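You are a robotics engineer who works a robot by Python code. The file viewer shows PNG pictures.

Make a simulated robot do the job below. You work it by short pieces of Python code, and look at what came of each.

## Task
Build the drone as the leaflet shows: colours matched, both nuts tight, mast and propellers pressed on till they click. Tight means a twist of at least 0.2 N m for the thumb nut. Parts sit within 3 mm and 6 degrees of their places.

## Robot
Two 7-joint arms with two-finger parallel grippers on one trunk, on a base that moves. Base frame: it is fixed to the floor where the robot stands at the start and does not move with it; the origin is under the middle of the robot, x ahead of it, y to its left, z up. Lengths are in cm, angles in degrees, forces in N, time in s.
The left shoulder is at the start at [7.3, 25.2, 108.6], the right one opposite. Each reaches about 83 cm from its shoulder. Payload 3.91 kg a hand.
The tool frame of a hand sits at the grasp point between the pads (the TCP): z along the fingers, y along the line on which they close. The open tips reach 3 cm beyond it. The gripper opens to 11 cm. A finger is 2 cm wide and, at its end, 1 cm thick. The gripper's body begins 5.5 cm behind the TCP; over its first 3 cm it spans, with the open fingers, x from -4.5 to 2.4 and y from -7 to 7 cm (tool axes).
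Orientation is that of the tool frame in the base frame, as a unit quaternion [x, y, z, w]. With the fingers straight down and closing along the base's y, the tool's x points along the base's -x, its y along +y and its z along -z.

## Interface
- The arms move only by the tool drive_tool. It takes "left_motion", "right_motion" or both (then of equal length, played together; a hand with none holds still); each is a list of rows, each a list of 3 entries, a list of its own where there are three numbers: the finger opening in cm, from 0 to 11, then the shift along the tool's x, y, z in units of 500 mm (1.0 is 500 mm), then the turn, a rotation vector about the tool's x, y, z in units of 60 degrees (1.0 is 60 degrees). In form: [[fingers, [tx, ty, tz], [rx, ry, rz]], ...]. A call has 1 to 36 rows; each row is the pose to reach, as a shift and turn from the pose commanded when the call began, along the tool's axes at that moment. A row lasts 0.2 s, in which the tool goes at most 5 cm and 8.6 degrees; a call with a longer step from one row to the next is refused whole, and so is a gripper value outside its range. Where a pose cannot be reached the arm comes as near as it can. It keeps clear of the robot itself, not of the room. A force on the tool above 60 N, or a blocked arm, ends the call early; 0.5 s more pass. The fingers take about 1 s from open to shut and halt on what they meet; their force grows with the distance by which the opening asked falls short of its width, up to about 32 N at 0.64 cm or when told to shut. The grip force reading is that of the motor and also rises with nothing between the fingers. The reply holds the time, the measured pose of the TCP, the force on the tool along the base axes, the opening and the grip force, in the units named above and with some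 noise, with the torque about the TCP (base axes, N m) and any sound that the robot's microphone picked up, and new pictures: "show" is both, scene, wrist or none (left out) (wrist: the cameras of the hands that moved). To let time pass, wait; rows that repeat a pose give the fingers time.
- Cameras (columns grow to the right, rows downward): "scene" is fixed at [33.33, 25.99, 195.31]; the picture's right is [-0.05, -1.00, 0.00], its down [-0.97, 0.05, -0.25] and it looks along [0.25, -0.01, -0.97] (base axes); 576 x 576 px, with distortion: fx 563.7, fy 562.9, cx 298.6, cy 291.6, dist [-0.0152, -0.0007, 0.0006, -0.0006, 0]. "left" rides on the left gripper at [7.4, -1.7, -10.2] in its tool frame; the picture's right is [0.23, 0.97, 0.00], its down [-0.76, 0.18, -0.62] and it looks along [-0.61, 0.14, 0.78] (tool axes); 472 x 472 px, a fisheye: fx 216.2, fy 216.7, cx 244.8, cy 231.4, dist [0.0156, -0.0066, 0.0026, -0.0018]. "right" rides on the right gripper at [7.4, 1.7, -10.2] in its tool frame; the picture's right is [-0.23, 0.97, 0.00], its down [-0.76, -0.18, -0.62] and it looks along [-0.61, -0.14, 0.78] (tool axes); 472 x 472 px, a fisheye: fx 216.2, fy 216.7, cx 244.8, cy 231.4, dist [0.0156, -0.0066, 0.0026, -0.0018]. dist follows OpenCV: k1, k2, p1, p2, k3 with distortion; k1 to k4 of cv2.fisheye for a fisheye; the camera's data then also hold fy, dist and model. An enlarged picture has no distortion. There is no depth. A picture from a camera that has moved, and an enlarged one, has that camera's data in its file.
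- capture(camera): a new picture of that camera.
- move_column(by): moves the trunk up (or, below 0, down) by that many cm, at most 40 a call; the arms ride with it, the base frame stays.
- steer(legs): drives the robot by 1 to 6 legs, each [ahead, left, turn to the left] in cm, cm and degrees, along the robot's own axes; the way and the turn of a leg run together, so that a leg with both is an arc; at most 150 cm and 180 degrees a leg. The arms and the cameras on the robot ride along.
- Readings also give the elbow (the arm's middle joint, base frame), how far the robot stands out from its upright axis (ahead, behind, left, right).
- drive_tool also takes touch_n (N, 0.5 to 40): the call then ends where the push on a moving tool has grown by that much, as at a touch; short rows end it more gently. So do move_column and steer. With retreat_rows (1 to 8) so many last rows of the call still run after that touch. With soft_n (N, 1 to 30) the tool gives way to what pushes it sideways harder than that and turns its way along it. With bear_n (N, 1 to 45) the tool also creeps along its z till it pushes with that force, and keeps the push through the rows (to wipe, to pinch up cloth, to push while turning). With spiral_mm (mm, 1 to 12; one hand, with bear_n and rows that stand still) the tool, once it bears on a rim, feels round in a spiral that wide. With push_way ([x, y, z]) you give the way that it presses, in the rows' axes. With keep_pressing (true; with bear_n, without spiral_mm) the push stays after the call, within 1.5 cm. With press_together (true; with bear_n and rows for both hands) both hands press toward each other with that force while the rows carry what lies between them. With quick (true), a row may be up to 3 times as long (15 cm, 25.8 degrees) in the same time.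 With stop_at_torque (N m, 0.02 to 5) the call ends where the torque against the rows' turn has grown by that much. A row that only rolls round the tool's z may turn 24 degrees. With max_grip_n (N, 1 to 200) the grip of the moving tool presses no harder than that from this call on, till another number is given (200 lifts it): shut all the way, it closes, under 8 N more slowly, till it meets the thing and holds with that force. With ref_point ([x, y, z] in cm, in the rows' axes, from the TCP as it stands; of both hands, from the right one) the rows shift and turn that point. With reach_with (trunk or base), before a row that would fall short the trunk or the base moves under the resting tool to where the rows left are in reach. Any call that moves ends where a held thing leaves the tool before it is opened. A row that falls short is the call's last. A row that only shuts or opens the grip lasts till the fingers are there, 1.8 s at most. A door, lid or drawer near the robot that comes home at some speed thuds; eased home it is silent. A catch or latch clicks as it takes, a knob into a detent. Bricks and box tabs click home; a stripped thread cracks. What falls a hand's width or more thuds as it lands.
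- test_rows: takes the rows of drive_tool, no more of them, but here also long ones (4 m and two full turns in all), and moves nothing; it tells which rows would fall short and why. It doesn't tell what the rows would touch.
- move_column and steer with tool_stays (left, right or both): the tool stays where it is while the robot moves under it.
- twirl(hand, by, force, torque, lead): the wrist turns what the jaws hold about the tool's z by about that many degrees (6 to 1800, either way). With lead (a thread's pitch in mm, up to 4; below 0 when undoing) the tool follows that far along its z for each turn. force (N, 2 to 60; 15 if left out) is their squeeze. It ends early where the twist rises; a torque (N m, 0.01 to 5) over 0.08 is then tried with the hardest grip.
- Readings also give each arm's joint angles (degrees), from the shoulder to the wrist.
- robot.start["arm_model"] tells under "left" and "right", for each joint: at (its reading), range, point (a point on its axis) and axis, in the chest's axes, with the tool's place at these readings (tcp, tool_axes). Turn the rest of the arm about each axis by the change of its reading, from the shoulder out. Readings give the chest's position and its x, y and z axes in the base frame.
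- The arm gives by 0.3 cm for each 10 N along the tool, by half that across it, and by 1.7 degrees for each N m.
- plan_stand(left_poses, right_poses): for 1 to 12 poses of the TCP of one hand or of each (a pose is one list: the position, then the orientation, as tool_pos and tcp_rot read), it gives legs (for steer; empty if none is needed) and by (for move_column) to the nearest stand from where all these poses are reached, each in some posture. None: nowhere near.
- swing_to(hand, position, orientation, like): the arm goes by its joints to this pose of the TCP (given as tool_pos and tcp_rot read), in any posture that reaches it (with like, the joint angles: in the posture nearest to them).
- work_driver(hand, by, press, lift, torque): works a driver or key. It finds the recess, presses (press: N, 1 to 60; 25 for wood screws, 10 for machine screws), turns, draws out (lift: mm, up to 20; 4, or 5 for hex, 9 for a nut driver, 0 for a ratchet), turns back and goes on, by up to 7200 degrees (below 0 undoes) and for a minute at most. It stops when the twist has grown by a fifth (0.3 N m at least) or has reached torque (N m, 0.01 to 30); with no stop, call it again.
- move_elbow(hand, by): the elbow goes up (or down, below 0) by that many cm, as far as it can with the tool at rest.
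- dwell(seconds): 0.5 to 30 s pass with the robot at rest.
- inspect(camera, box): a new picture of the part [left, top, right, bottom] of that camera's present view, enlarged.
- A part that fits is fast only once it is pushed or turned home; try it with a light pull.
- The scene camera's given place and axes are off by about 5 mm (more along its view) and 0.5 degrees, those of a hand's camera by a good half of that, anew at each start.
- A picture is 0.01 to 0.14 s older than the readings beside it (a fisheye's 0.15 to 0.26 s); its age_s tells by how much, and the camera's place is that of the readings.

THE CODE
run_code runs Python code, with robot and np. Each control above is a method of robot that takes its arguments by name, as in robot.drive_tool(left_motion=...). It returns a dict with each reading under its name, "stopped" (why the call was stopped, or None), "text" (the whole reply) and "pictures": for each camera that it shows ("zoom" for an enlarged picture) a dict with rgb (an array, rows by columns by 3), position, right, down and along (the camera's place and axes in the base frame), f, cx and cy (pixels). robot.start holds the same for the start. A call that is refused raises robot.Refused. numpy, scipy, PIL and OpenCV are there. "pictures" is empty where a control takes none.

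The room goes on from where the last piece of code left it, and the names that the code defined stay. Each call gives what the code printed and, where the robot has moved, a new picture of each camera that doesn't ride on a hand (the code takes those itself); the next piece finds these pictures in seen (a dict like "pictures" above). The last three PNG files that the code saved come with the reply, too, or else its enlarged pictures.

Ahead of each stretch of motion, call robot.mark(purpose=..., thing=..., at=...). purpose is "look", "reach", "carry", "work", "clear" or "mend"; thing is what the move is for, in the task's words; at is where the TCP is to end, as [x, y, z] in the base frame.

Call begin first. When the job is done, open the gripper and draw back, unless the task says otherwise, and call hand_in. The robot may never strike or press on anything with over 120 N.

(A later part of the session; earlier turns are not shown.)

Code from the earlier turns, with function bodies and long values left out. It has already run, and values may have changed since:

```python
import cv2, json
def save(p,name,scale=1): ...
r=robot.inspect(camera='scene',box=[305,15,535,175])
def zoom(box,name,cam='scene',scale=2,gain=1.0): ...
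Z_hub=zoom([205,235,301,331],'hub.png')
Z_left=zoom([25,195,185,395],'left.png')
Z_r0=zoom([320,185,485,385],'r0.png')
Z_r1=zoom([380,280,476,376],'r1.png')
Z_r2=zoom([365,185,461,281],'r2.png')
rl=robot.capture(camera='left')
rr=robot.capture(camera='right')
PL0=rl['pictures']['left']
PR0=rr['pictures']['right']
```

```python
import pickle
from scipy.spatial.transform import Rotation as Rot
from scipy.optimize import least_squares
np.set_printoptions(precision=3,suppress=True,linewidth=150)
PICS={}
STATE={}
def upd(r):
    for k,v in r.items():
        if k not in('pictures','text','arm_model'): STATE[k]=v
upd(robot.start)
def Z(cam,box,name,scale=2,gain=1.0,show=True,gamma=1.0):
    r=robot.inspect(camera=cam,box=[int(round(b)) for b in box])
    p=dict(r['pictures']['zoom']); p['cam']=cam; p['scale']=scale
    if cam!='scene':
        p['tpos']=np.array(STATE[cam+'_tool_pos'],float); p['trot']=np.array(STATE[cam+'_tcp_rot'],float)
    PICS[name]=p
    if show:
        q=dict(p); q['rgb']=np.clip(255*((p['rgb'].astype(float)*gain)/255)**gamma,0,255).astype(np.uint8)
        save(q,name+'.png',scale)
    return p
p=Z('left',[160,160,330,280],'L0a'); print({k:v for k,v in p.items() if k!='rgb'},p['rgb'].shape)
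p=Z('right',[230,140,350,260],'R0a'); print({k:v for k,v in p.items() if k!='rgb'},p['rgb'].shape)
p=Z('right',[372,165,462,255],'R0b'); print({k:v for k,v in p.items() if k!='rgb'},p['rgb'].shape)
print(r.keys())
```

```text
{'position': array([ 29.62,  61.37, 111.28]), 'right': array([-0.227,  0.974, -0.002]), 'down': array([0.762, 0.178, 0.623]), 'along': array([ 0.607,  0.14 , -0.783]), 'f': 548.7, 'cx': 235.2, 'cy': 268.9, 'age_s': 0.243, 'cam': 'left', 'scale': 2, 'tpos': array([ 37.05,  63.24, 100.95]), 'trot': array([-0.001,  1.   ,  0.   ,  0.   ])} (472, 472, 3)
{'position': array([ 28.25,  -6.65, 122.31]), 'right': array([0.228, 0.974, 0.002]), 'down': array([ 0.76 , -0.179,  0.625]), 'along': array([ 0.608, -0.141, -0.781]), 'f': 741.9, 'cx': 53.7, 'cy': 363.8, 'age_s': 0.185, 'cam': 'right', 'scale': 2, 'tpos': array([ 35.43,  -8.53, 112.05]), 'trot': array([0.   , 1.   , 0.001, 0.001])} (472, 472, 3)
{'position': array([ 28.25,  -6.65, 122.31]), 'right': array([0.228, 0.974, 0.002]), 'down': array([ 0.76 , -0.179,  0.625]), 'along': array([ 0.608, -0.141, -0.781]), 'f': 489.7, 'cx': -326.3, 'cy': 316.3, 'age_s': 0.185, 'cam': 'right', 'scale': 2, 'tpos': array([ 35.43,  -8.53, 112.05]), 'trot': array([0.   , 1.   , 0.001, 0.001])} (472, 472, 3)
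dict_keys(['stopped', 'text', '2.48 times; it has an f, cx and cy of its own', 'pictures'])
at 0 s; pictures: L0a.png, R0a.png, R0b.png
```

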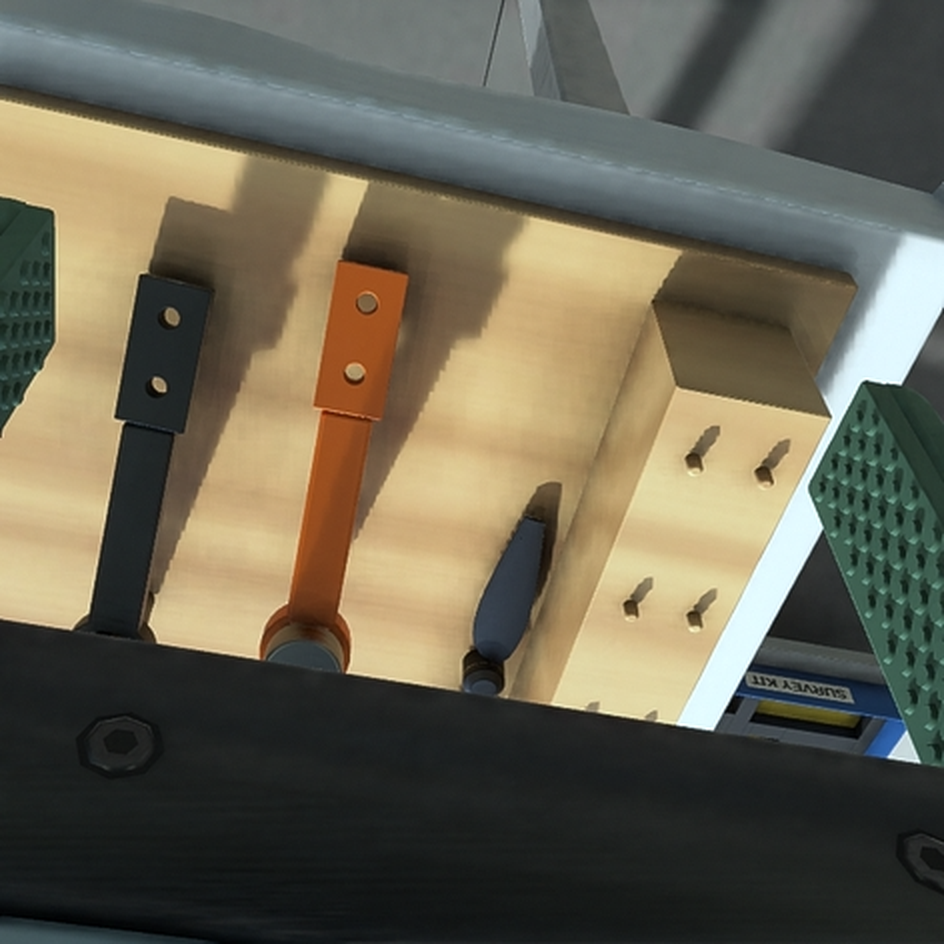

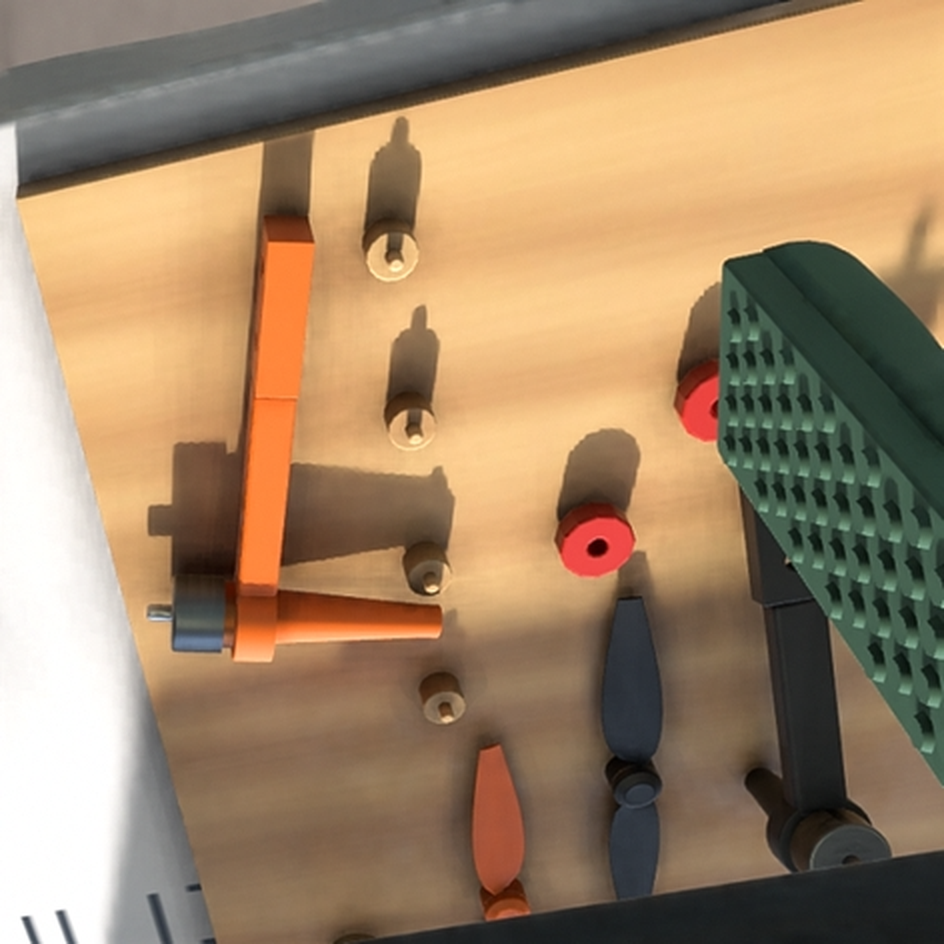

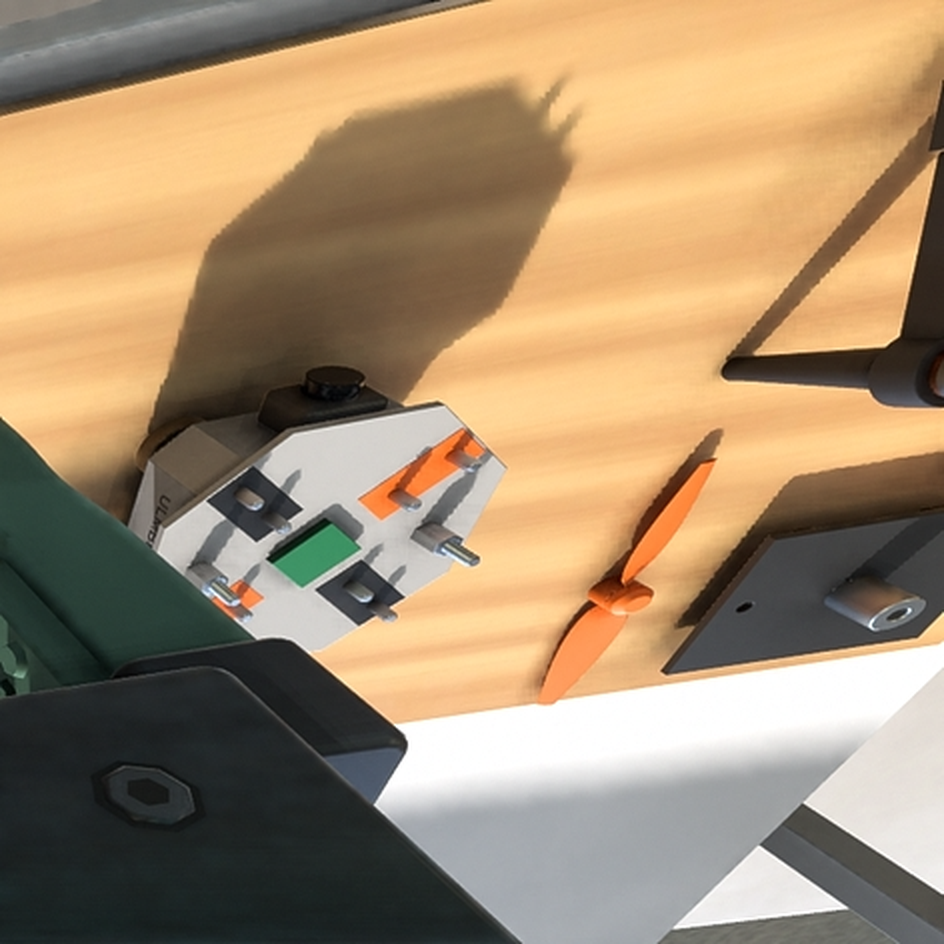

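```python
for n,p in dict(hub=Z_hub,left=Z_left,r0=Z_r0,r1=Z_r1,r2=Z_r2).items():
    q=dict(p); q['cam']='scene'; q['scale']=2; PICS[n]=q
def rawray(p,u,v):
    s=p['scale']; u=(u+.5)/s-.5; v=(v+.5)/s-.5
    if p.get('model')=='fisheye':
        K=np.array([[p['f'],0,p['cx']],[0,p['fy'],p['cy']],[0,0,1]])
        x,y=cv2.fisheye.undistortPoints(np.array([[[u,v]]],float),K,np.array(p['dist']))[0,0]
    elif p.get('model')=='radial':
        K=np.array([[p['f'],0,p['cx']],[0,p['fy'],p['cy']],[0,0,1]])
        x,y=cv2.undistortPoints(np.array([[[u,v]]],float),K,np.array(p['dist']))[0,0]
    else:
        x=(u-p['cx'])/p['f']; y=(v-p['cy'])/p['f']
    return np.array([x,y,1.0])
CAL={'scene':np.zeros(6),'left':np.zeros(6),'right':np.zeros(6)}  # dt (cm, cam axes), dr (rad, cam axes)
def campose(p,cal=None):
    cal=CAL if cal is None else cal
    R=np.stack([p['right'],p['down'],p['along']],1)
    U,_,Vt=np.linalg.svd(R); R=U@Vt
    c=cal[p['cam']]
    return np.array(p['position'],float)+R@c[:3], R@Rot.from_rotvec(c[3:6]).as_matrix()
def ray(name,u,v,cal=None):
    p=PICS[name]; o,R=campose(p,cal); d=R@rawray(p,u,v); return o,d/np.linalg.norm(d)
def proj(name,X,cal=None):
    p=PICS[name]; o,R=campose(p,cal); Xc=(np.atleast_2d(X)-o)@R
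    if p.get('model')=='fisheye':
        rr=np.hypot(Xc[:,0],Xc[:,1]); th=np.arctan2(rr,Xc[:,2]); k=p['dist']
        td=th*(1+k[0]*th**2+k[1]*th**4+k[2]*th**6+k[3]*th**8)
        uv=np.stack([p['f']*td*Xc[:,0]/rr+p['cx'],p['fy']*td*Xc[:,1]/rr+p['cy']],1)
    elif p.get('model')=='radial':
        K=np.array([[p['f'],0,p['cx']],[0,p['fy'],p['cy']],[0,0,1]])
        uv=cv2.projectPoints(Xc,np.zeros(3),np.zeros(3),K,np.array(p['dist']))[0][:,0]
    else:
        uv=np.stack([p['f']*Xc[:,0]/Xc[:,2]+p['cx'],p['f']*Xc[:,1]/Xc[:,2]+p['cy']],1)
    uv=(uv+.5)*p['scale']-.5
    return uv[0] if np.ndim(X)==1 else uv
def onz(name,u,v,z):
    o,d=ray(name,u,v); return o+d*(z-o[2])/d[2]
def tri(obs,cal=None):
    A=np.zeros((3,3)); b=np.zeros(3); rs=[]
    for n,u,v in obs:
        o,d=ray(n,u,v,cal); M=np.eye(3)-np.outer(d,d); A+=M; b+=M@o; rs.append((o,M))
    X=np.linalg.solve(A,b)
    return X,[round(float(np.linalg.norm(M@(X-o))),2) for o,M in rs]
OBS={
'A_blkL_h1':[('left',816,997),('L0a',169,316)],
'A_blkL_h2':[('left',813,932),('L0a',156,385)],
'A_orL_h1':[('left',636,1063),('L0a',366,302)],
'A_orL_h2':[('left',629,998),('L0a',354,372)],
'rack_c':[('left',316,1110),('L0a',677,386)],
'rack_c2':[('left',164,1117),('L0a',829,417)],
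'rack_b':[('left',378,1122),('L0a',653,301)],
'boardNR':[('r0',1000,1114),('R0a',18,198)],
'nut1':[('r1',139,331),('R0a',597,546)],
'peg4':[('r1',537,978),('R0a',396,263)],
'peg3':[('r1',502,638),('R0a',416,433)],
'peg2':[('r1',467,306),('R0a',431,586)],
'orR_shaft':[('r1',1030,339),('R0a',148,613)],
'green_n':[('hub',580,657),('R0b',324,519)],
'green_l':[('hub',462,556),('R0b',360,547)],
'green_f':[('hub',570,442),('R0b',305,587)],
'green_r':[('hub',687,546),('R0b',268,559)],
'oct_nl':[('hub',416,969),('R0b',442,404)],
'oct_l':[('hub',165,743),('R0b',507,467)],
'oct_nr':[('hub',766,953),('R0b',290,431)],
'plate_h':[('left',642,215),('R0b',744,606)],
'plate_boss':[('left',491,201),('R0b',897,613)],
'plate_c':[('left',680,96),('R0b',667,672)],
'plate_c2':[('left',674,339),('R0b',776,538)],
'blkL_foot':[('left',857,610),('R0b',724,369)],
'studL':[('hub',271,531),('R0b',472,560)],
}
for k,o in OBS.items(): print(k,*tri(o))
```

```text
A_blkL_h1 [47.935 56.021 79.775] [0.56, 0.56]
A_blkL_h2 [50.153 55.931 80.473] [0.6, 0.6]
A_orL_h1 [45.868 62.128 80.124] [0.63, 0.63]
A_orL_h2 [48.114 62.219 80.646] [0.68, 0.68]
rack_c [44.685 71.776 83.229] [0.76, 0.76]
rack_c2 [45.009 77.288 82.218] [0.88, 0.88]
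rack_b [44.568 71.64  78.157] [0.79, 0.79]
boardNR [ 43.734 -13.015  73.502] [0.32, 0.32]
nut1 [59.591  4.359 76.423] [0.32, 0.32]
peg4 [47.575 -1.584 76.278] [0.26, 0.26]
peg3 [53.623 -1.573 76.446] [0.26, 0.26]
peg2 [59.703 -1.605 76.743] [0.37, 0.37]
orR_shaft [ 58.594 -11.822  76.627] [0.43, 0.43]
green_n [63.571 33.866 81.779] [0.23, 0.23]
green_l [65.406 35.823 82.168] [0.26, 0.26]
green_f [67.306 33.875 82.367] [0.25, 0.25]
green_r [65.452 31.93  81.88 ] [0.23, 0.23]
oct_nl [58.188 36.877 81.626] [0.21, 0.21]
oct_l [62.368 41.115 81.78 ] [0.22, 0.22]
oct_nr [58.213 30.846 81.476] [0.22, 0.22]
plate_h [79.595 64.28  77.258] [0.31, 0.31]
plate_boss [79.565 69.331 79.485] [0.31, 0.31]
plate_c [84.482 62.954 77.242] [0.31, 0.31]
plate_c2 [74.432 62.876 77.335] [0.3, 0.3]
blkL_foot [63.7   56.16  75.697] [0.19, 0.19]
studL [65.373 38.885 84.386] [0.25, 0.25]
at 0 s; pictures: none, as the robot has not moved
```

```python
SIG={'scene':np.array([.4,.4,.8,*np.radians([.45,.45,.45])]),'left':np.array([.25,.25,.25,*np.radians([.27,.27,.27])]),'right':np.array([.25,.25,.25,*np.radians([.27,.27,.27])])}
def BA(OBS,sig_px=1.5,extra=None,verbose=True):
    keys=list(OBS); X0=np.array([tri(OBS[k])[0] for k in keys])
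    cams=['scene','left','right']
    def unpack(x): return {c:x[6*i:6*i+6] for i,c in enumerate(cams)}, x[18:].reshape(-1,3)
    def f(x):
        cal,X=unpack(x); res=[cal[c]/SIG[c] for c in cams]
        for k,P in zip(keys,X):
            for n,u,v in OBS[k]: res.append((proj(n,P,cal)-[u,v])/sig_px)
        if extra: res.append(np.ravel(extra(dict(zip(keys,X)))))
        return np.concatenate(res)
    s=least_squares(f,np.concatenate([CAL[c] for c in cams]+[X0.ravel()]),loss='soft_l1',f_scale=2.5,x_scale='jac')
    cal,X=unpack(s.x); P=dict(zip(keys,X))
    if verbose:
        for c in cams: print(c,cal[c][:3],np.degrees(cal[c][3:]))
        for k in keys: print(k,P[k],[round(float(np.linalg.norm(proj(n,P[k],cal)-[u,v])),1) for n,u,v in OBS[k]])
    return cal,P
def ex(P):
    return [(P['rack_c'][2]-P['rack_c2'][2])/.03,(P['peg4'][2]-P['peg2'][2])/.03,(P['peg4'][2]-P['peg3'][2])/.03,
            (P['green_n'][2]-P['green_f'][2])/.03,(P['green_l'][2]-P['green_r'][2])/.03,(P['oct_nl'][2]-P['oct_nr'][2])/.03,(P['oct_nl'][2]-P['oct_l'][2])/.03,
            (P['plate_c'][2]-P['plate_c2'][2])/.03,(P['boardNR'][2]-P['rack_b'][2])/.05,(P['A_blkL_h1'][2]-P['A_orL_h1'][2])/.03]
cal,P=BA(OBS,extra=ex)
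```

```text
scene [0.128 0.062 0.37 ] [-0.034  0.59   0.166]
left [ 0.095  0.044 -0.105] [-0.054  0.111 -0.002]
right [-0.02   0.016  0.101] [ 0.04  -0.245 -0.128]
A_blkL_h1 [48.557 55.473 77.923] [0.3, 0.3]
A_blkL_h2 [50.779 55.371 78.818] [0.1, 0.1]
A_orL_h1 [46.534 61.846 77.925] [0.3, 0.3]
A_orL_h2 [48.745 61.881 78.817] [0.4, 0.4]
rack_c [45.05  71.565 82.018] [1.3, 1.2]
rack_c2 [45.059 76.677 82.017] [1.0, 1.1]
rack_b [45.075 71.607 76.25 ] [0.2, 0.2]
boardNR [ 43.017 -13.14   76.252] [0.4, 0.3]
nut1 [58.821  3.535 77.753] [0.1, 0.1]
peg4 [46.909 -2.216 78.149] [0.5, 0.9]
peg3 [52.875 -2.241 78.146] [1.1, 2.4]
peg2 [58.892 -2.282 78.147] [0.4, 0.8]
orR_shaft [ 57.793 -12.27   78.075] [0.3, 0.5]
green_n [62.954 32.555 82.667] [1.0, 4.1]
green_l [64.865 34.55  82.66 ] [0.4, 1.6]
green_f [66.807 32.634 82.69 ] [1.1, 4.9]
green_r [64.842 30.659 82.649] [0.4, 1.9]
oct_nl [57.718 35.564 82.267] [0.3, 0.5]
oct_l [61.895 39.767 82.276] [0.5, 1.2]
oct_nr [57.69  29.597 82.26 ] [0.4, 1.0]
plate_h [78.986 62.598 77.624] [0.3, 0.4]
plate_boss [78.995 67.619 79.766] [0.2, 0.3]
plate_c [83.784 61.244 77.675] [0.3, 0.7]
plate_c2 [73.895 61.244 77.679] [0.5, 1.0]
blkL_foot [63.242 54.55  76.262] [0.7, 0.8]
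studL [64.844 37.582 84.876] [0.1, 0.2]
at 0 s; pictures: none, as the robot has not moved
```

```python
CAL.update(cal)
ZB=76.25; ZH=82.26
for n,u,v,z in [('hub',310,308,ZH+.9),('hub',411,397,ZH+.9),('hub',816,284,ZH+.9),('hub',721,381,ZH+.9),('hub',421,697,ZH+.9),('hub',322,799,ZH+.9),('hub',734,682,ZH+.9),('hub',837,773,ZH+.9),('hub',271,531,84.88),('hub',860,503,84.88),
  ('left',804,252,ZB+1.8),('left',430,609,ZB+1.8),('r2',455,528,ZB+1.8),('r2',191,842,ZB+1.8),('r2',886,245,ZB+8),('r2',785,415,ZB),('r0',413,831,77.75),('r0',348,737,77.92),('r0',346,674,78.82),('r0',349,407,85),('left',778,669,85),('left',573,736,85)]:
    print(n,u,v,onz(n,u,v,z))
def Rdown(yaw,tilt=0):
    # tool x points along -(cos yaw, sin yaw); tilt>0 lifts the far (-x) side
    return (Rot.from_euler('z',yaw,degrees=True)*Rot.from_euler('y',-tilt,degrees=True)*Rot.from_quat([0,1,0,0]))
def pose(p,R): return [*map(float,p),*map(float,R.as_quat())]
Lp=[pose([50,55.4,81],Rdown(0,22)),pose([69,36.7,85.5],Rdown(45)),pose([60.7,36.7,85.5],Rdown(135)),pose([79,67.6,81],Rdown(0)),pose([78.5,56.5,80],Rdown(0)),pose([64,69,80],Rdown(0)),pose([76.5,44,88],Rdown(45)),pose([53.5,44,88],Rdown(-45)),pose([65,37.6,87],Rdown(0))]
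Rp=[pose([60,9.5,81],Rdown(0,22)),pose([60.7,28.5,85.5],Rdown(-135)),pose([69,28.5,85.5],Rdown(-45)),pose([50,-8,80],Rdown(0)),pose([79,-6,85],Rdown(0)),pose([76.5,0,80],Rdown(0)),pose([76.5,21,88],Rdown(-45)),pose([65,32.6,92],Rdown(0)),pose([65,27.6,87],Rdown(0))]
r=robot.plan_stand(left_poses=Lp,right_poses=Rp); print(r)
```

```text
hub 310 308 [69.312 37.004 83.16 ]
hub 411 397 [67.615 35.301 83.16 ]
hub 816 284 [69.307 28.231 83.16 ]
hub 721 381 [67.633 29.945 83.16 ]
hub 421 697 [62.26  35.275 83.16 ]
hub 322 799 [60.556 37.005 83.16 ]
hub 734 682 [62.252 29.93  83.16 ]
hub 837 773 [60.564 28.241 83.16 ]
hub 271 531 [64.841 37.583 84.88 ]
hub 860 503 [64.829 27.613 84.88 ]
left 804 252 [76.998 56.272 78.05 ]
left 430 609 [63.661 69.876 78.05 ]
r2 455 528 [76.398 -0.621 78.05 ]
r2 191 842 [70.571  4.805 78.05 ]
r2 886 245 [79.041 -7.382 84.25 ]
r2 785 415 [79.007 -7.48  76.25 ]
r0 413 831 [54.312  7.647 77.75 ]
r0 348 737 [57.929  9.775 77.92 ]
r0 346 674 [60.117  9.778 78.82 ]
r0 349 407 [68.463  9.728 85.   ]
left 778 669 [59.094 55.14  85.   ]
left 573 736 [57.083 62.152 85.   ]
{'stopped': None, 'text': 'legs: [[30.0, 45.0, 0.0]]\nby: 10.0', 'legs': [[30.0, 45.0, 0.0]], 'by': 10.0, 'pictures': {}}
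at 0 s; pictures: scene
```

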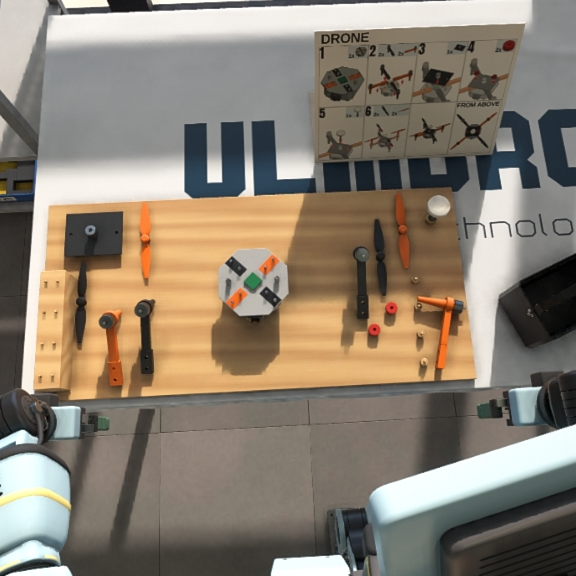

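```python
AM=robot.start['arm_model']
def fk_chest(h,q,full=False):
    m=AM[h]; R=np.eye(3); t=np.zeros(3); pts=[]; axs=[]
    for i in range(7):
        a=np.array(m['axis'][i]); a=a/np.linalg.norm(a); p=np.array(m['point'][i])
        pts.append(R@p+t); axs.append(R@a)
        Ri=Rot.from_rotvec(a*np.radians(q[i]-m['at'][i])).as_matrix()
        t=t+R@(p-Ri@p); R=R@Ri
    P=R@np.array(m['tcp'])+t; T=R@np.array(m['tool_axes']).T
    return (P,T,np.array(pts),np.array(axs)) if full else (P,T)
def chest(): return np.array(STATE['chest position'],float), np.array(STATE['chest axes'],float).T
def fk(h,q,ch=None,full=False):
    c,C=ch or chest(); o=fk_chest(h,q,True)
    return (c+C@o[0],C@o[1],c+o[2]@C.T,o[3]@C.T) if full else (c+C@o[0],C@o[1])
for h in('left','right'):
    P_,T_,pts,axs=fk(h,STATE[h+'_joint angles'],full=True); print(h,P_,T_,pts)
def ik(h,p,R,q0,ch=None,iters=60,center=0.0):
    q=np.array(q0,float); rg=np.array(AM[h]['range']); Rm=R.as_matrix()
    for it in range(iters):
        P_,T_,pts,axs=fk(h,q,ch,True)
        e=np.concatenate([(np.array(p)-P_)/30,Rot.from_matrix(Rm@T_.T).as_rotvec()])
        if np.linalg.norm(e)<2e-4 and (center==0 or it>25): break
        J=np.concatenate([np.cross(axs,P_-pts).T/30,axs.T])
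        Ji=J.T@np.linalg.inv(J@J.T+1e-3*np.eye(6))
        dq=Ji@e
        if center and it<25:
            u=(q-rg.mean(1))/((rg[:,1]-rg[:,0])/2); g=-center*u**5
            dq+=(np.eye(7)-np.linalg.pinv(J)@J)@g
        dq=np.degrees(dq); dq*=min(1,20/np.abs(dq).max())
        q=np.clip(q+dq,rg[:,0],rg[:,1])
    return q,np.linalg.norm(e)
PICS['s0']=dict(robot.start['pictures']['scene'],cam='scene',scale=1)
PICS['pr']=dict(PR0,cam='right',scale=2);PICS['pl']=dict(PL0,cam='left',scale=2)
print(onz('s0',345,510,8),onz('s0',290,400,75.5), onz('pr',435,100,5),onz('pr',580,75,5))
Z('scene',[260,400,576,576],'robo');
```

```text
left [ 37.047  63.129 100.98 ] [[-1.     0.001 -0.001]
 [ 0.001  1.    -0.   ]
 [ 0.001 -0.    -1.   ]] [[  7.329  18.22  108.658]
 [  7.329  25.22  108.658]
 [  7.853  32.229 115.75 ]
 [ 11.555  49.696 131.01 ]
 [ 19.83   55.432 128.927]
 [ 37.061  63.133 119.976]
 [ 37.056  63.135 114.482]]
right [ 35.554  -8.473 112.063] [[-1.     0.     0.001]
 [ 0.     1.     0.002]
 [-0.001  0.002 -1.   ]] [[  7.329 -18.18  108.658]
 [  7.329 -25.18  108.658]
 [ 15.364 -29.823 112.348]
 [ 34.997 -38.091 122.241]
 [ 36.908 -28.763 126.111]
 [ 35.527  -8.516 131.069]
 [ 35.533  -8.505 125.562]]
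[10.072 10.85   8.   ] [40.676 26.159 75.5  ] [  6.578 -15.695   5.   ] [ 7.148 20.356  5.   ]
at 0 s; pictures: robo.png
```

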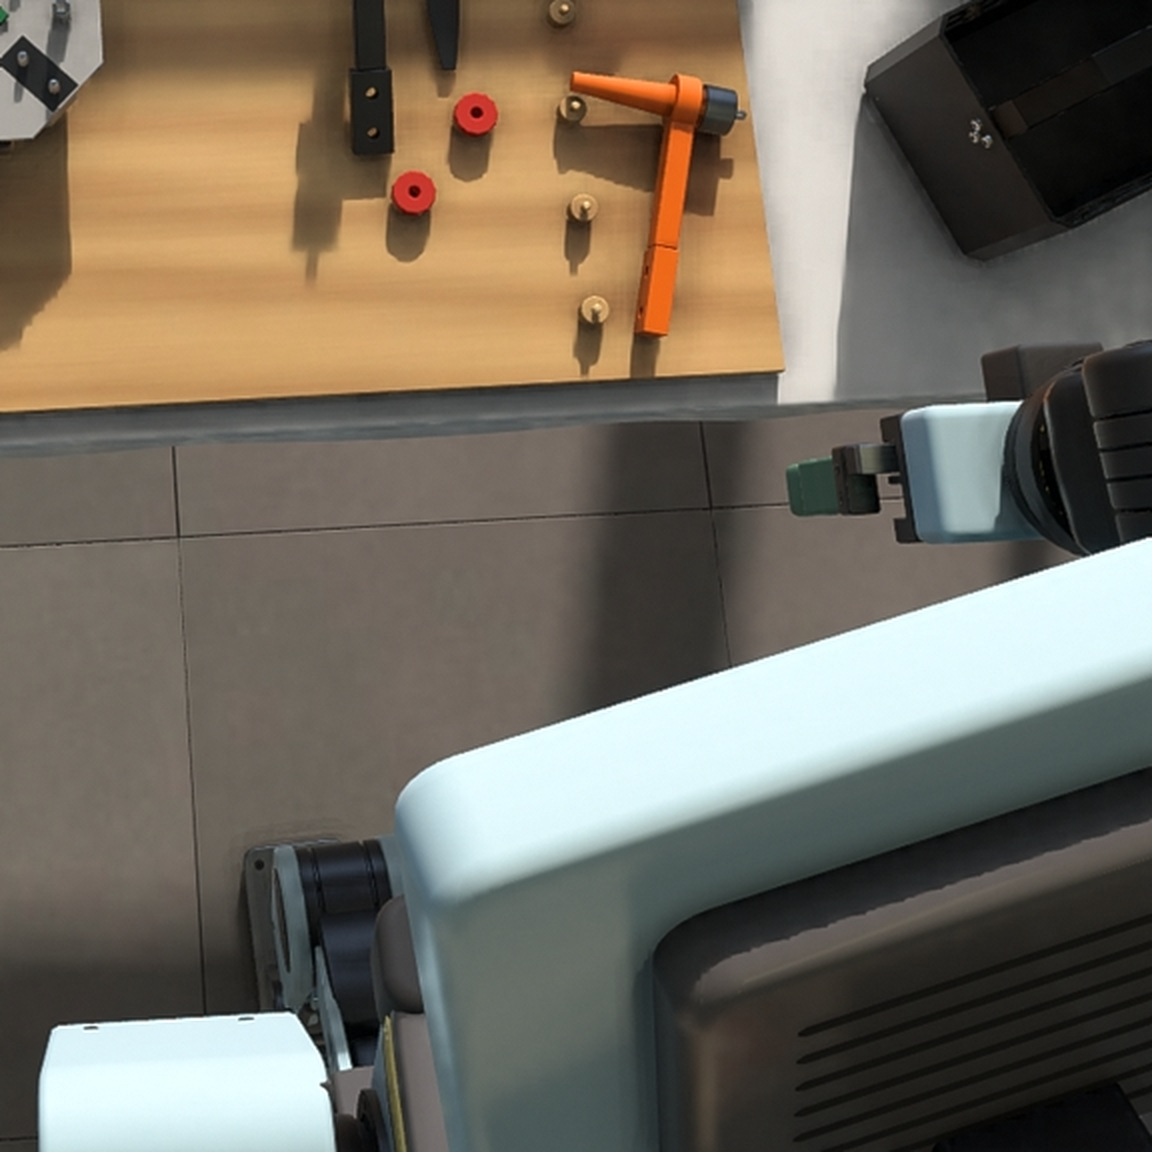

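```python
def boxat(X,half=48):
    u,v=proj('s0',np.array(X,float)); return [u-half,v-half,u+half,v+half]
for n,X in dict(S_bl=[54,55.3,80],S_ol=[52,62,80],S_br=[63,9.8,80],S_or=[52,-7,77],S_plate=[79,67.6,78],S_pbl=[63.7,69.9,77],S_pol=[77,56.3,77],S_pbr=[70.6,4.8,77],S_por=[76.4,-.6,77],S_mast=[79,-7.4,80],S_nuts=[56.5,5.5,77],S_rack=[55,74,82],S_hub=[64.85,32.6,82]).items():
    Z('scene',boxat(X),n,show=n in('S_bl','S_br','S_plate'))
def sweep(h,p,R,dx,dy,dz=0,n=60):
    c,C=chest(); ch=(c+[dx,dy,dz],C); rg=np.array(AM[h]['range']); out=[]
    rs=np.random.RandomState(0)
    for i in range(n):
        q,e=ik(h,p,R,rs.uniform(rg[:,0],rg[:,1]),ch,iters=60)
        if e<1e-3:
            el=fk(h,q,ch,True)[2][3]; out.append((q,el))
    return out
def summ(h,p,R,dx,dy,lab):
    o=sweep(h,p,R,dx,dy)
    o=[x for x in o if x[1][2]>97]
    s=lab+' '+h+': '
    for sg in(1,-1):
        oo=[x for x in o if np.sign(x[0][5])==sg]
        s+=f' | q6{sg:+d}: '+' '.join(f'{x[0][6]:.0f}@{x[1][2]:.0f}' for x in sorted(oo,key=lambda x:x[1][2])[::max(1,len(oo)//5)])
    print(s)
for lab,h,p,R in [('pickBL','left',[50,55.4,81],Rdown(0,22)),('farL','left',[69,36.7,85.5],Rdown(45)),('nearL','left',[60.7,36.7,85.5],Rdown(135)),('farR','left',[69,28.5,85.5],Rdown(-45)),('nearR','left',[60.7,28.5,85.5],Rdown(-135)),
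   ('pickBR','right',[60,9.5,81],Rdown(0,22)),('nearR','right',[60.7,28.5,85.5],Rdown(-135)),('farL','right',[69,36.7,85.5],Rdown(45)),('farR','right',[69,28.5,85.5],Rdown(-45)),('nearL','right',[60.7,36.7,85.5],Rdown(135))]:
    summ(h,p,R,14,32.6,lab)
```

```text
pickBL left:  | q6+1:  | q6-1: 
farL left:  | q6+1: -71@100 -69@103 -69@104 -68@105 -88@123 -88@123 | q6-1: 111@104 92@123
nearL left:  | q6+1: 36@102 16@127 | q6-1: -143@109
farR left:  | q6+1: -163@97 -160@101 -159@102 -163@116 -172@120 | q6-1: 19@100 21@102 23@106
nearR left:  | q6+1: 126@117 | q6-1: -51@109
pickBR right:  | q6+1: -99@107 -93@111 | q6-1: 80@106 88@112 95@117 107@122 107@122
nearR right:  | q6+1: 36@102 16@127 | q6-1: -143@109
farL right:  | q6+1: -163@97 -160@101 -159@102 -163@116 -172@120 | q6-1: 19@100 21@102 23@106
farR right:  | q6+1: -71@100 -69@103 -69@104 -68@105 -88@123 -88@123 | q6-1: 111@104 92@123
nearL right:  | q6+1: 126@117 | q6-1: -51@109
at 0 s; pictures: S_bl.png, S_br.png, S_plate.png
```

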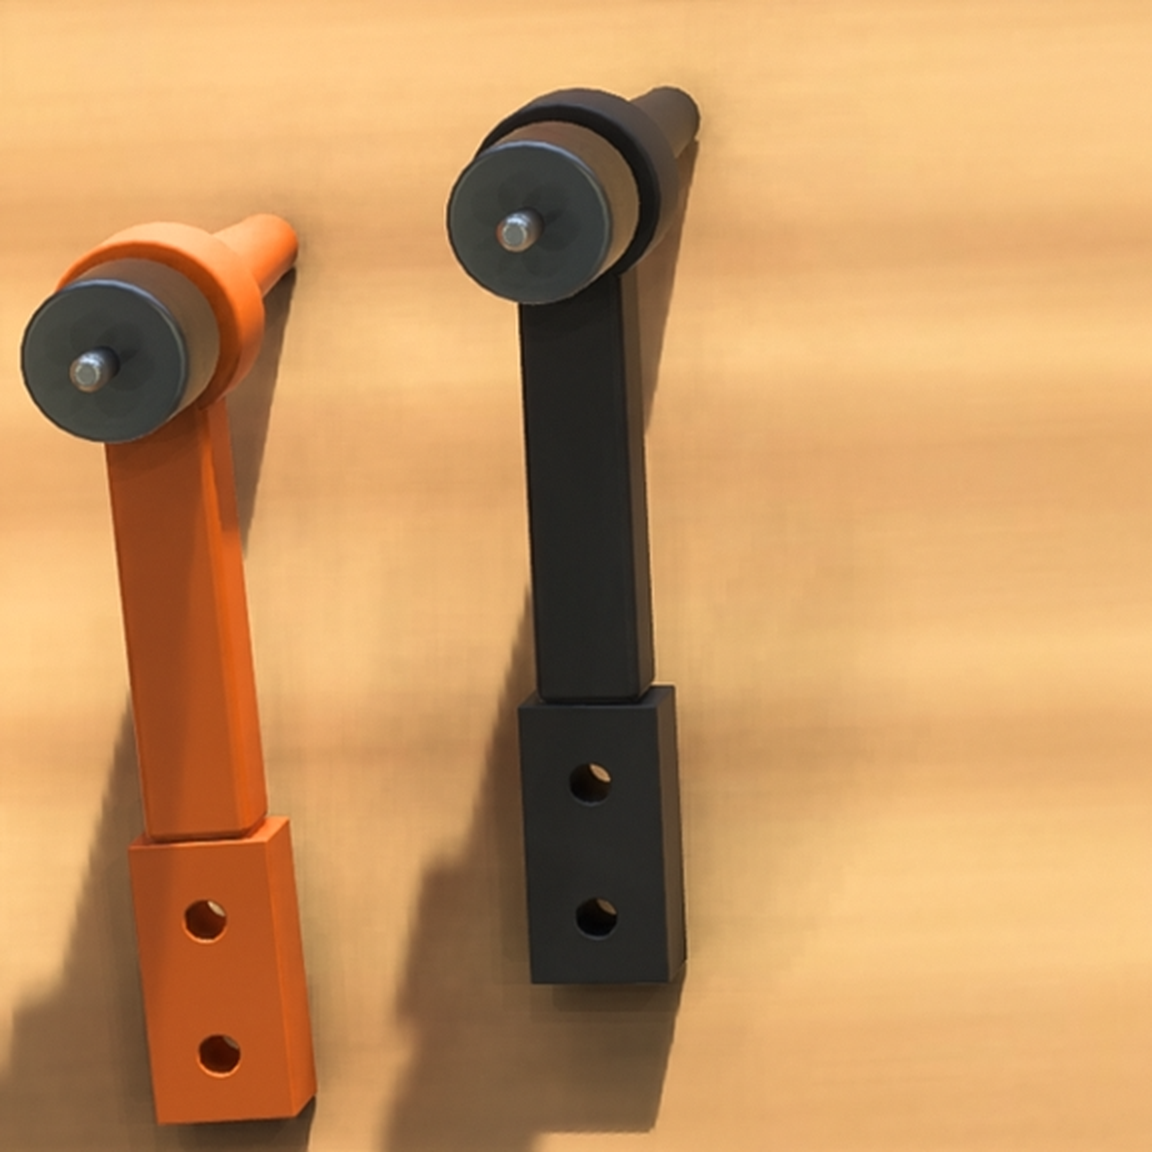

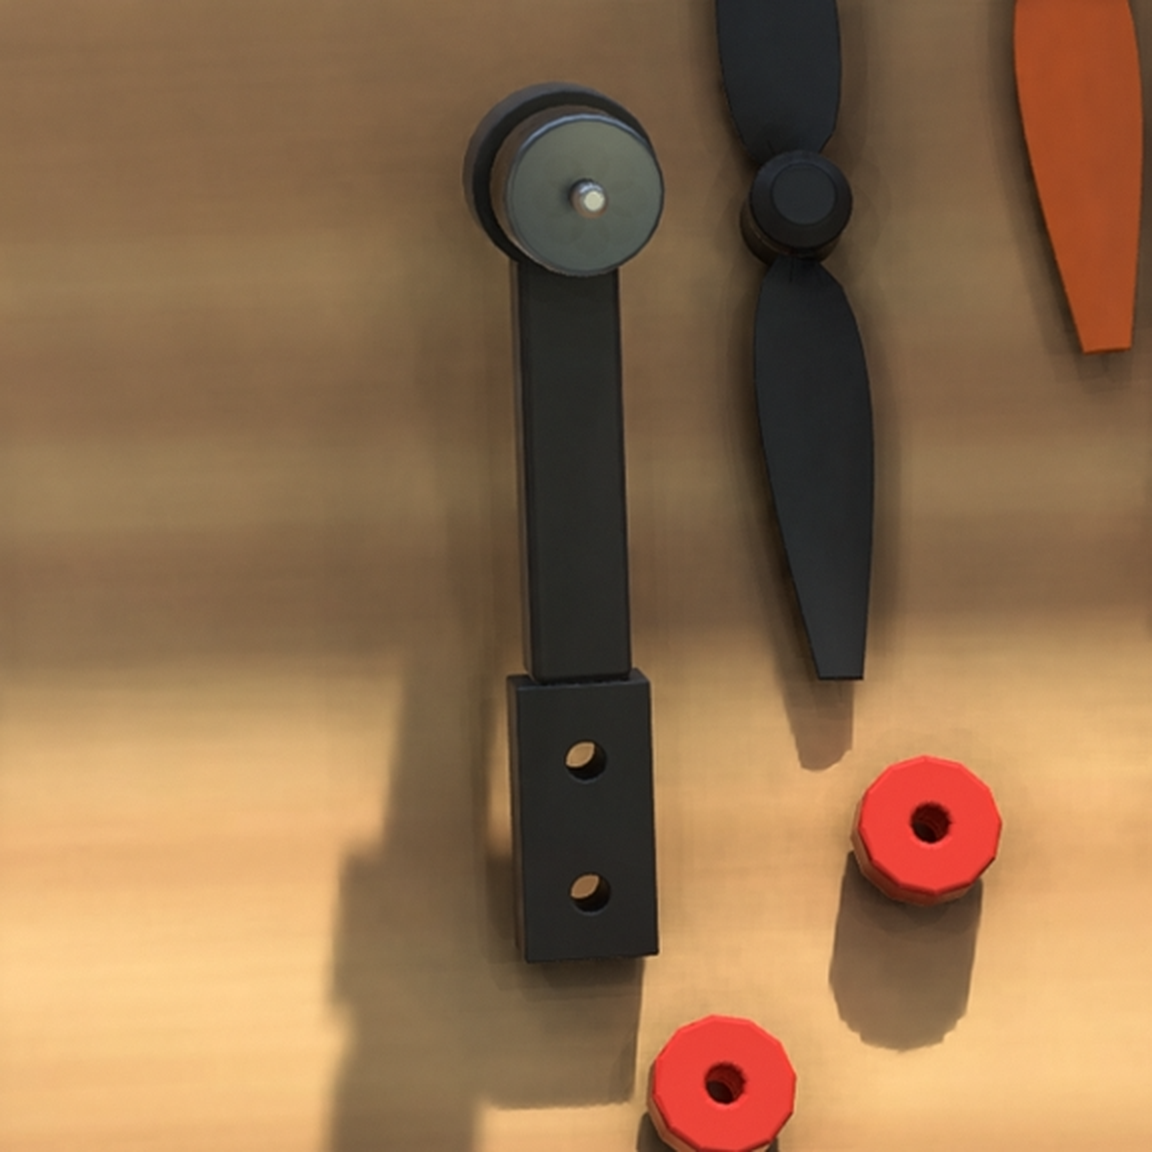

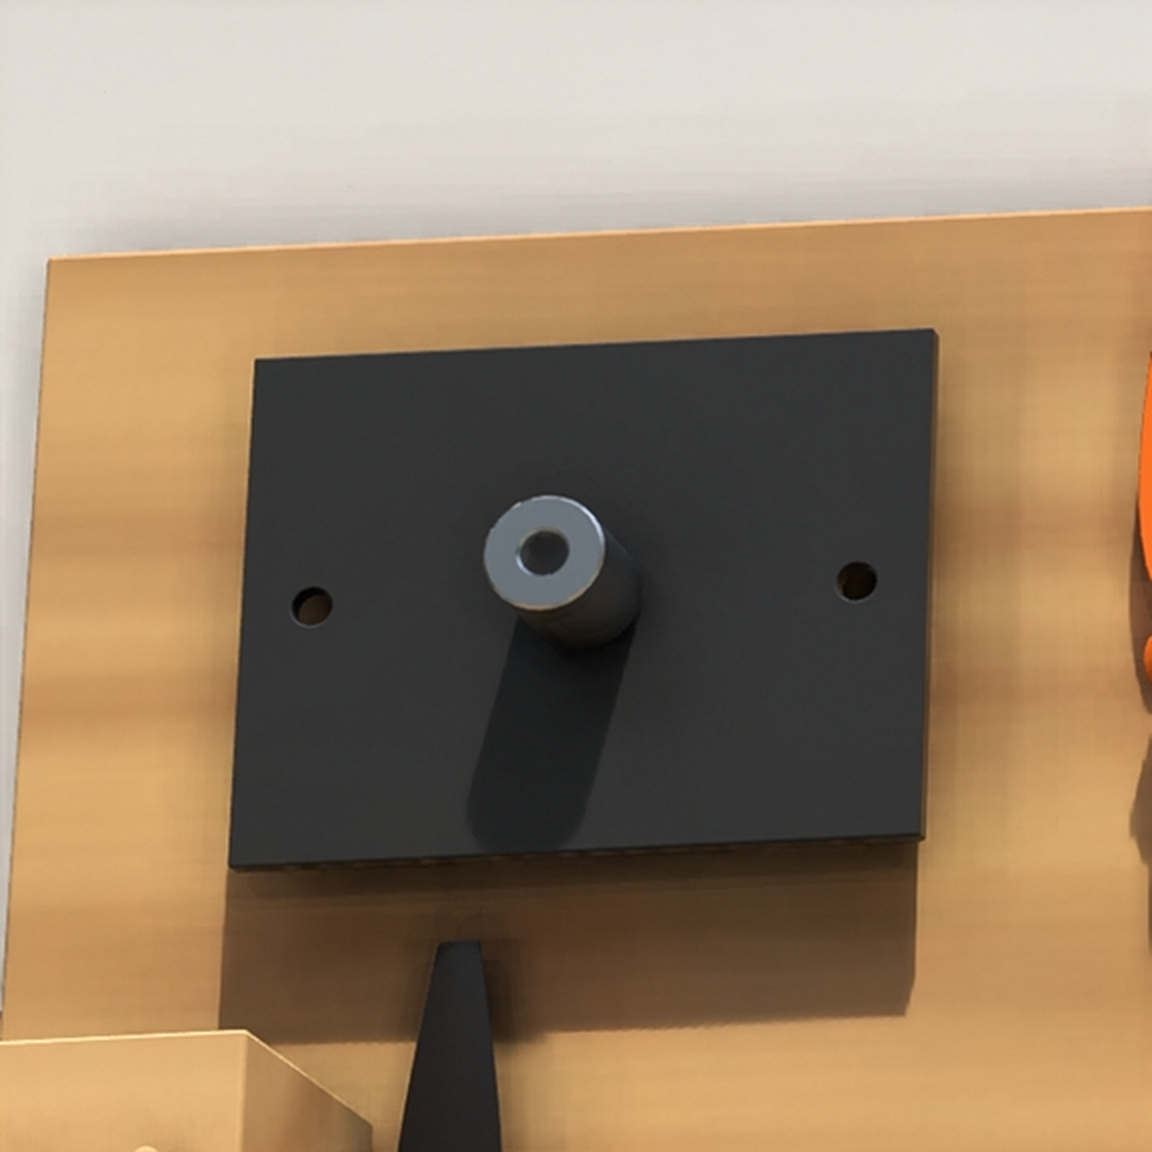

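```python
import math
def _rod(a,t):
    x,y,z=a; c=math.cos(t); s=math.sin(t); C=1-c
    return np.array([[c+x*x*C,x*y*C-z*s,x*z*C+y*s],[y*x*C+z*s,c+y*y*C,y*z*C-x*s],[z*x*C-y*s,z*y*C+x*s,c+z*z*C]])
_A={h:np.array(AM[h]['axis'])/np.linalg.norm(AM[h]['axis'],axis=1)[:,None] for h in AM}; _P={h:np.array(AM[h]['point']) for h in AM}
def fk_chest(h,q,full=False):
    m=AM[h]; R=np.eye(3); t=np.zeros(3); pts=np.zeros((7,3)); axs=np.zeros((7,3))
    for i in range(7):
        a=_A[h][i]; p=_P[h][i]; pts[i]=R@p+t; axs[i]=R@a
        Ri=_rod(a,math.radians(q[i]-m['at'][i])); t=t+R@(p-Ri@p); R=R@Ri
    P=R@np.array(m['tcp'])+t; T=R@np.array(m['tool_axes']).T
    return (P,T,pts,axs) if full else (P,T)
def swivel(h,pts):
    s,e,w=pts[1],pts[3],pts[5]; n=(w-s)/np.linalg.norm(w-s); up=np.array([0,0,1.])-n*n[2]; up/=np.linalg.norm(up)
    out=np.cross(up,n)*(1 if h=='left' else -1); v=e-s
    return np.degrees(np.arctan2(v@up,v@out))   # 0: elbow out sideways, 90: up
def iks(h,p,R,sw,ch,q0):
    rg=np.array(AM[h]['range']); Rm=R.as_matrix(); lo=rg[:,0].copy(); hi=rg[:,1].copy(); lo[6]=-400; hi[6]=400
    def f(q):
        P_,T_,pts,axs=fk(h,q,ch,True)
        return np.concatenate([(np.array(p)-P_),20*Rot.from_matrix(Rm@T_.T).as_rotvec(),[.003*((swivel(h,pts)-sw+180)%360-180)]])
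    s=least_squares(f,np.clip(q0,lo+1,hi-1),bounds=(lo,hi),max_nfev=80,x_scale=30)
    q=s.x; q[6]=(q[6]+180)%360-180
    return q,np.linalg.norm(s.fun[:6]),swivel(h,fk(h,q,ch,True)[2])
def table(L,dx,dy,dz=0,sws=(0,40),ch=None):
    c,C=chest(); ch=ch or (c+[dx,dy,dz],C)
    for lab,h,p,R in L:
        s=f'{lab:8s}{h:6s}'
        for sw in sws:
            best=None
            for q0 in([60,70,-40,80,-60,80,-90],[100,40,-60,80,-60,80,90],[30,110,-30,90,-40,70,0]):
                o=iks(h,p,R,sw,ch,np.array(q0,float))
                if o[0][5]>0 and(best is None or o[1]<best[1]): best=o
                if best and best[1]<.02: break
            s+=f' | e{best[1]:.1f} sw{best[2]:.0f} {np.round(best[0]).astype(int)}' if best else ' | none'
        print(s)
L=[('pickBL','left',[51,55.4,80],Rdown(0,22)),('pickOL','left',[49,61.9,80],Rdown(0,22)),('farL','left',[69,36.7,85.5],Rdown(45)),('nearL','left',[60.7,36.7,85.5],Rdown(135)),('farR','left',[69,28.5,85.5],Rdown(-45)),
   ('plate','left',[79,67.6,81],Rdown(180)),('propOL','left',[77,56.3,79.5],Rdown(180)),('propBL','left',[63.7,69.9,79.5],Rdown(180)),('motFL','left',[76.5,44.3,89],Rdown(45)),('motNL','left',[53.2,44.3,89],Rdown(135)),
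   ('pickBR','right',[60,9.5,81],Rdown(0,22)),('nearR','right',[60.7,28.5,85.5],Rdown(-135)),('farR','right',[69,28.5,85.5],Rdown(-45)),('pickOR','right',[52,-7,80],Rdown(0)),('mast','right',[79,-7.4,86],Rdown(180)),('propOR','right',[76.4,-.6,79.5],Rdown(180))]
for h in('left','right'): print(swivel(h,fk(h,STATE[h+'_joint angles'],full=True)[2]))
table(L,11,32.6)
print(robot.test_rows(left_motion=[[11,[-.3,-.15,.4],[0,0,0]]]))
```

```text
54.900316454406294
3.3372067439404436
pickBL  left   | e0.0 sw-0 [ 101   60  -94  139 -135   81  -96] | e0.0 sw30 [ 142   46 -141  139 -134   60  -74]
pickOL  left   | e0.0 sw-0 [  81   74  -75  143 -135   77 -109] | e0.0 sw25 [ 147   65 -147  143 -136   59  -90]
farL    left   | e0.0 sw-0 [117  12 -92  73 -93  87 -74] | e0.0 sw40 [ 139    5 -128   73  -59   63  -80]
nearL   left   | e0.0 sw-0 [117  19 -92  95 -94  87  32] | e0.0 sw40 [ 144    9 -128   95  -66   57   26]
farR    left   | e0.0 sw-0 [ 117   -2  -92   59  -92   87 -164] | e0.0 sw40 [ 135   -8 -126   59  -56   67 -170]
plate   left   | e0.0 sw-0 [112  29 -89  41 -93  83  12] | e0.0 sw40 [ 126   24 -133   41  -54   69    8]
propOL  left   | e0.0 sw-0 [111  25 -90  55 -95  81  30] | e0.0 sw40 [ 129   18 -133   55  -58   63   26]
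propBL  left   | e0.0 sw-0 [104  59 -84  94 -99  82  35] | e0.0 sw40 [ 146   47 -147   94  -72   52   33]
motFL   left   | e0.0 sw-0 [120  13 -90  54 -90  89 -94] | e0.0 sw40 [ 137    7 -129   54  -54   72  -99]
motNL   left   | e0.0 sw-0 [120  35 -90 120 -91  90  39] | e0.0 sw40 [ 156   23 -131  120  -70   54   33]
pickBR  right  | e0.0 sw-0 [ 106   54  -92  123 -126   76 -107] | e0.0 sw33 [ 144   42 -139  123 -120   50  -89]
nearR   right  | e0.0 sw-0 [117  19 -92  96 -94  87  32] | e0.0 sw40 [ 144    9 -128   96  -66   57   26]
farR    right  | e0.0 sw-0 [117  12 -92  73 -93  87 -74] | e0.0 sw40 [ 139    5 -128   73  -59   63  -80]
pickOR  right  | e0.0 sw0 [  81   77  -63  119 -103   83 -140] | e0.0 sw23 [ 153   71 -147  119  -93   63 -137]
mast    right  | e0.0 sw0 [117  32 -89  37 -91  87   6] | e0.0 sw40 [ 130   27 -134   37  -53   74    2]
propOR  right  | e0.0 sw-0 [110  34 -88  55 -95  81  21] | e0.0 sw40 [ 129   28 -134   55  -58   63   17]
{'stopped': None, 'text': 'every row is in reach', 'every row is in reach': '', 'pictures': {}}
at 0 s; pictures: scene
```

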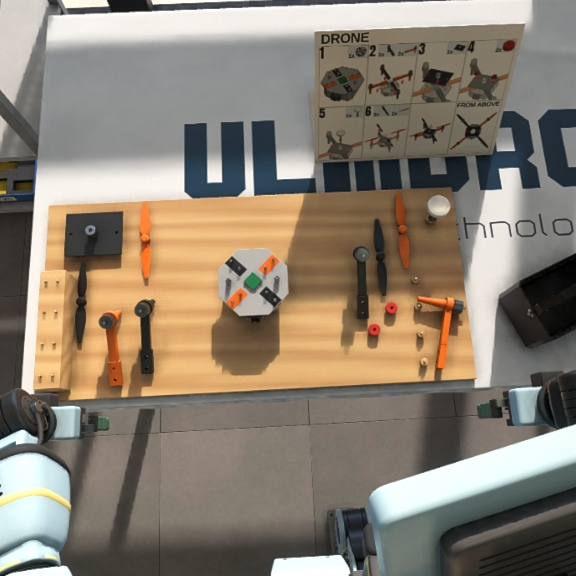

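```python
for uv in [(760,515),(830,680),(835,470),(895,295),(520,250),(668,350)]: print(uv,onz('pl',*uv,0),onz('pl',*uv,75.5),ray('pl',*uv)[1])
Z('left',[320,90,472,380],'Lside'); Z('scene',[0,0,200,260],'Sside');
```

```text
(760, 515) [117.183 200.108   0.   ] [ 57.797 106.129  75.5  ] [ 0.442  0.699 -0.562]
(830, 680) [322.234 505.266   0.   ] [123.864 204.45   75.5  ] [ 0.539  0.817 -0.205]
(835, 470) [ 86.171 225.166   0.   ] [ 47.805 114.203  75.5  ] [ 0.275  0.795 -0.541]
(895, 295) [ 12.078 200.793   0.   ] [ 23.933 106.35   75.5  ] [-0.098  0.777 -0.621]
(520, 250) [47.789 73.416  0.   ] [35.438 65.309 75.5  ] [ 0.161  0.105 -0.981]
(668, 350) [ 63.24 122.51   0.  ] [40.417 81.127 75.5  ] [ 0.256  0.465 -0.848]
at 0 s; pictures: Lside.png, Sside.png
```

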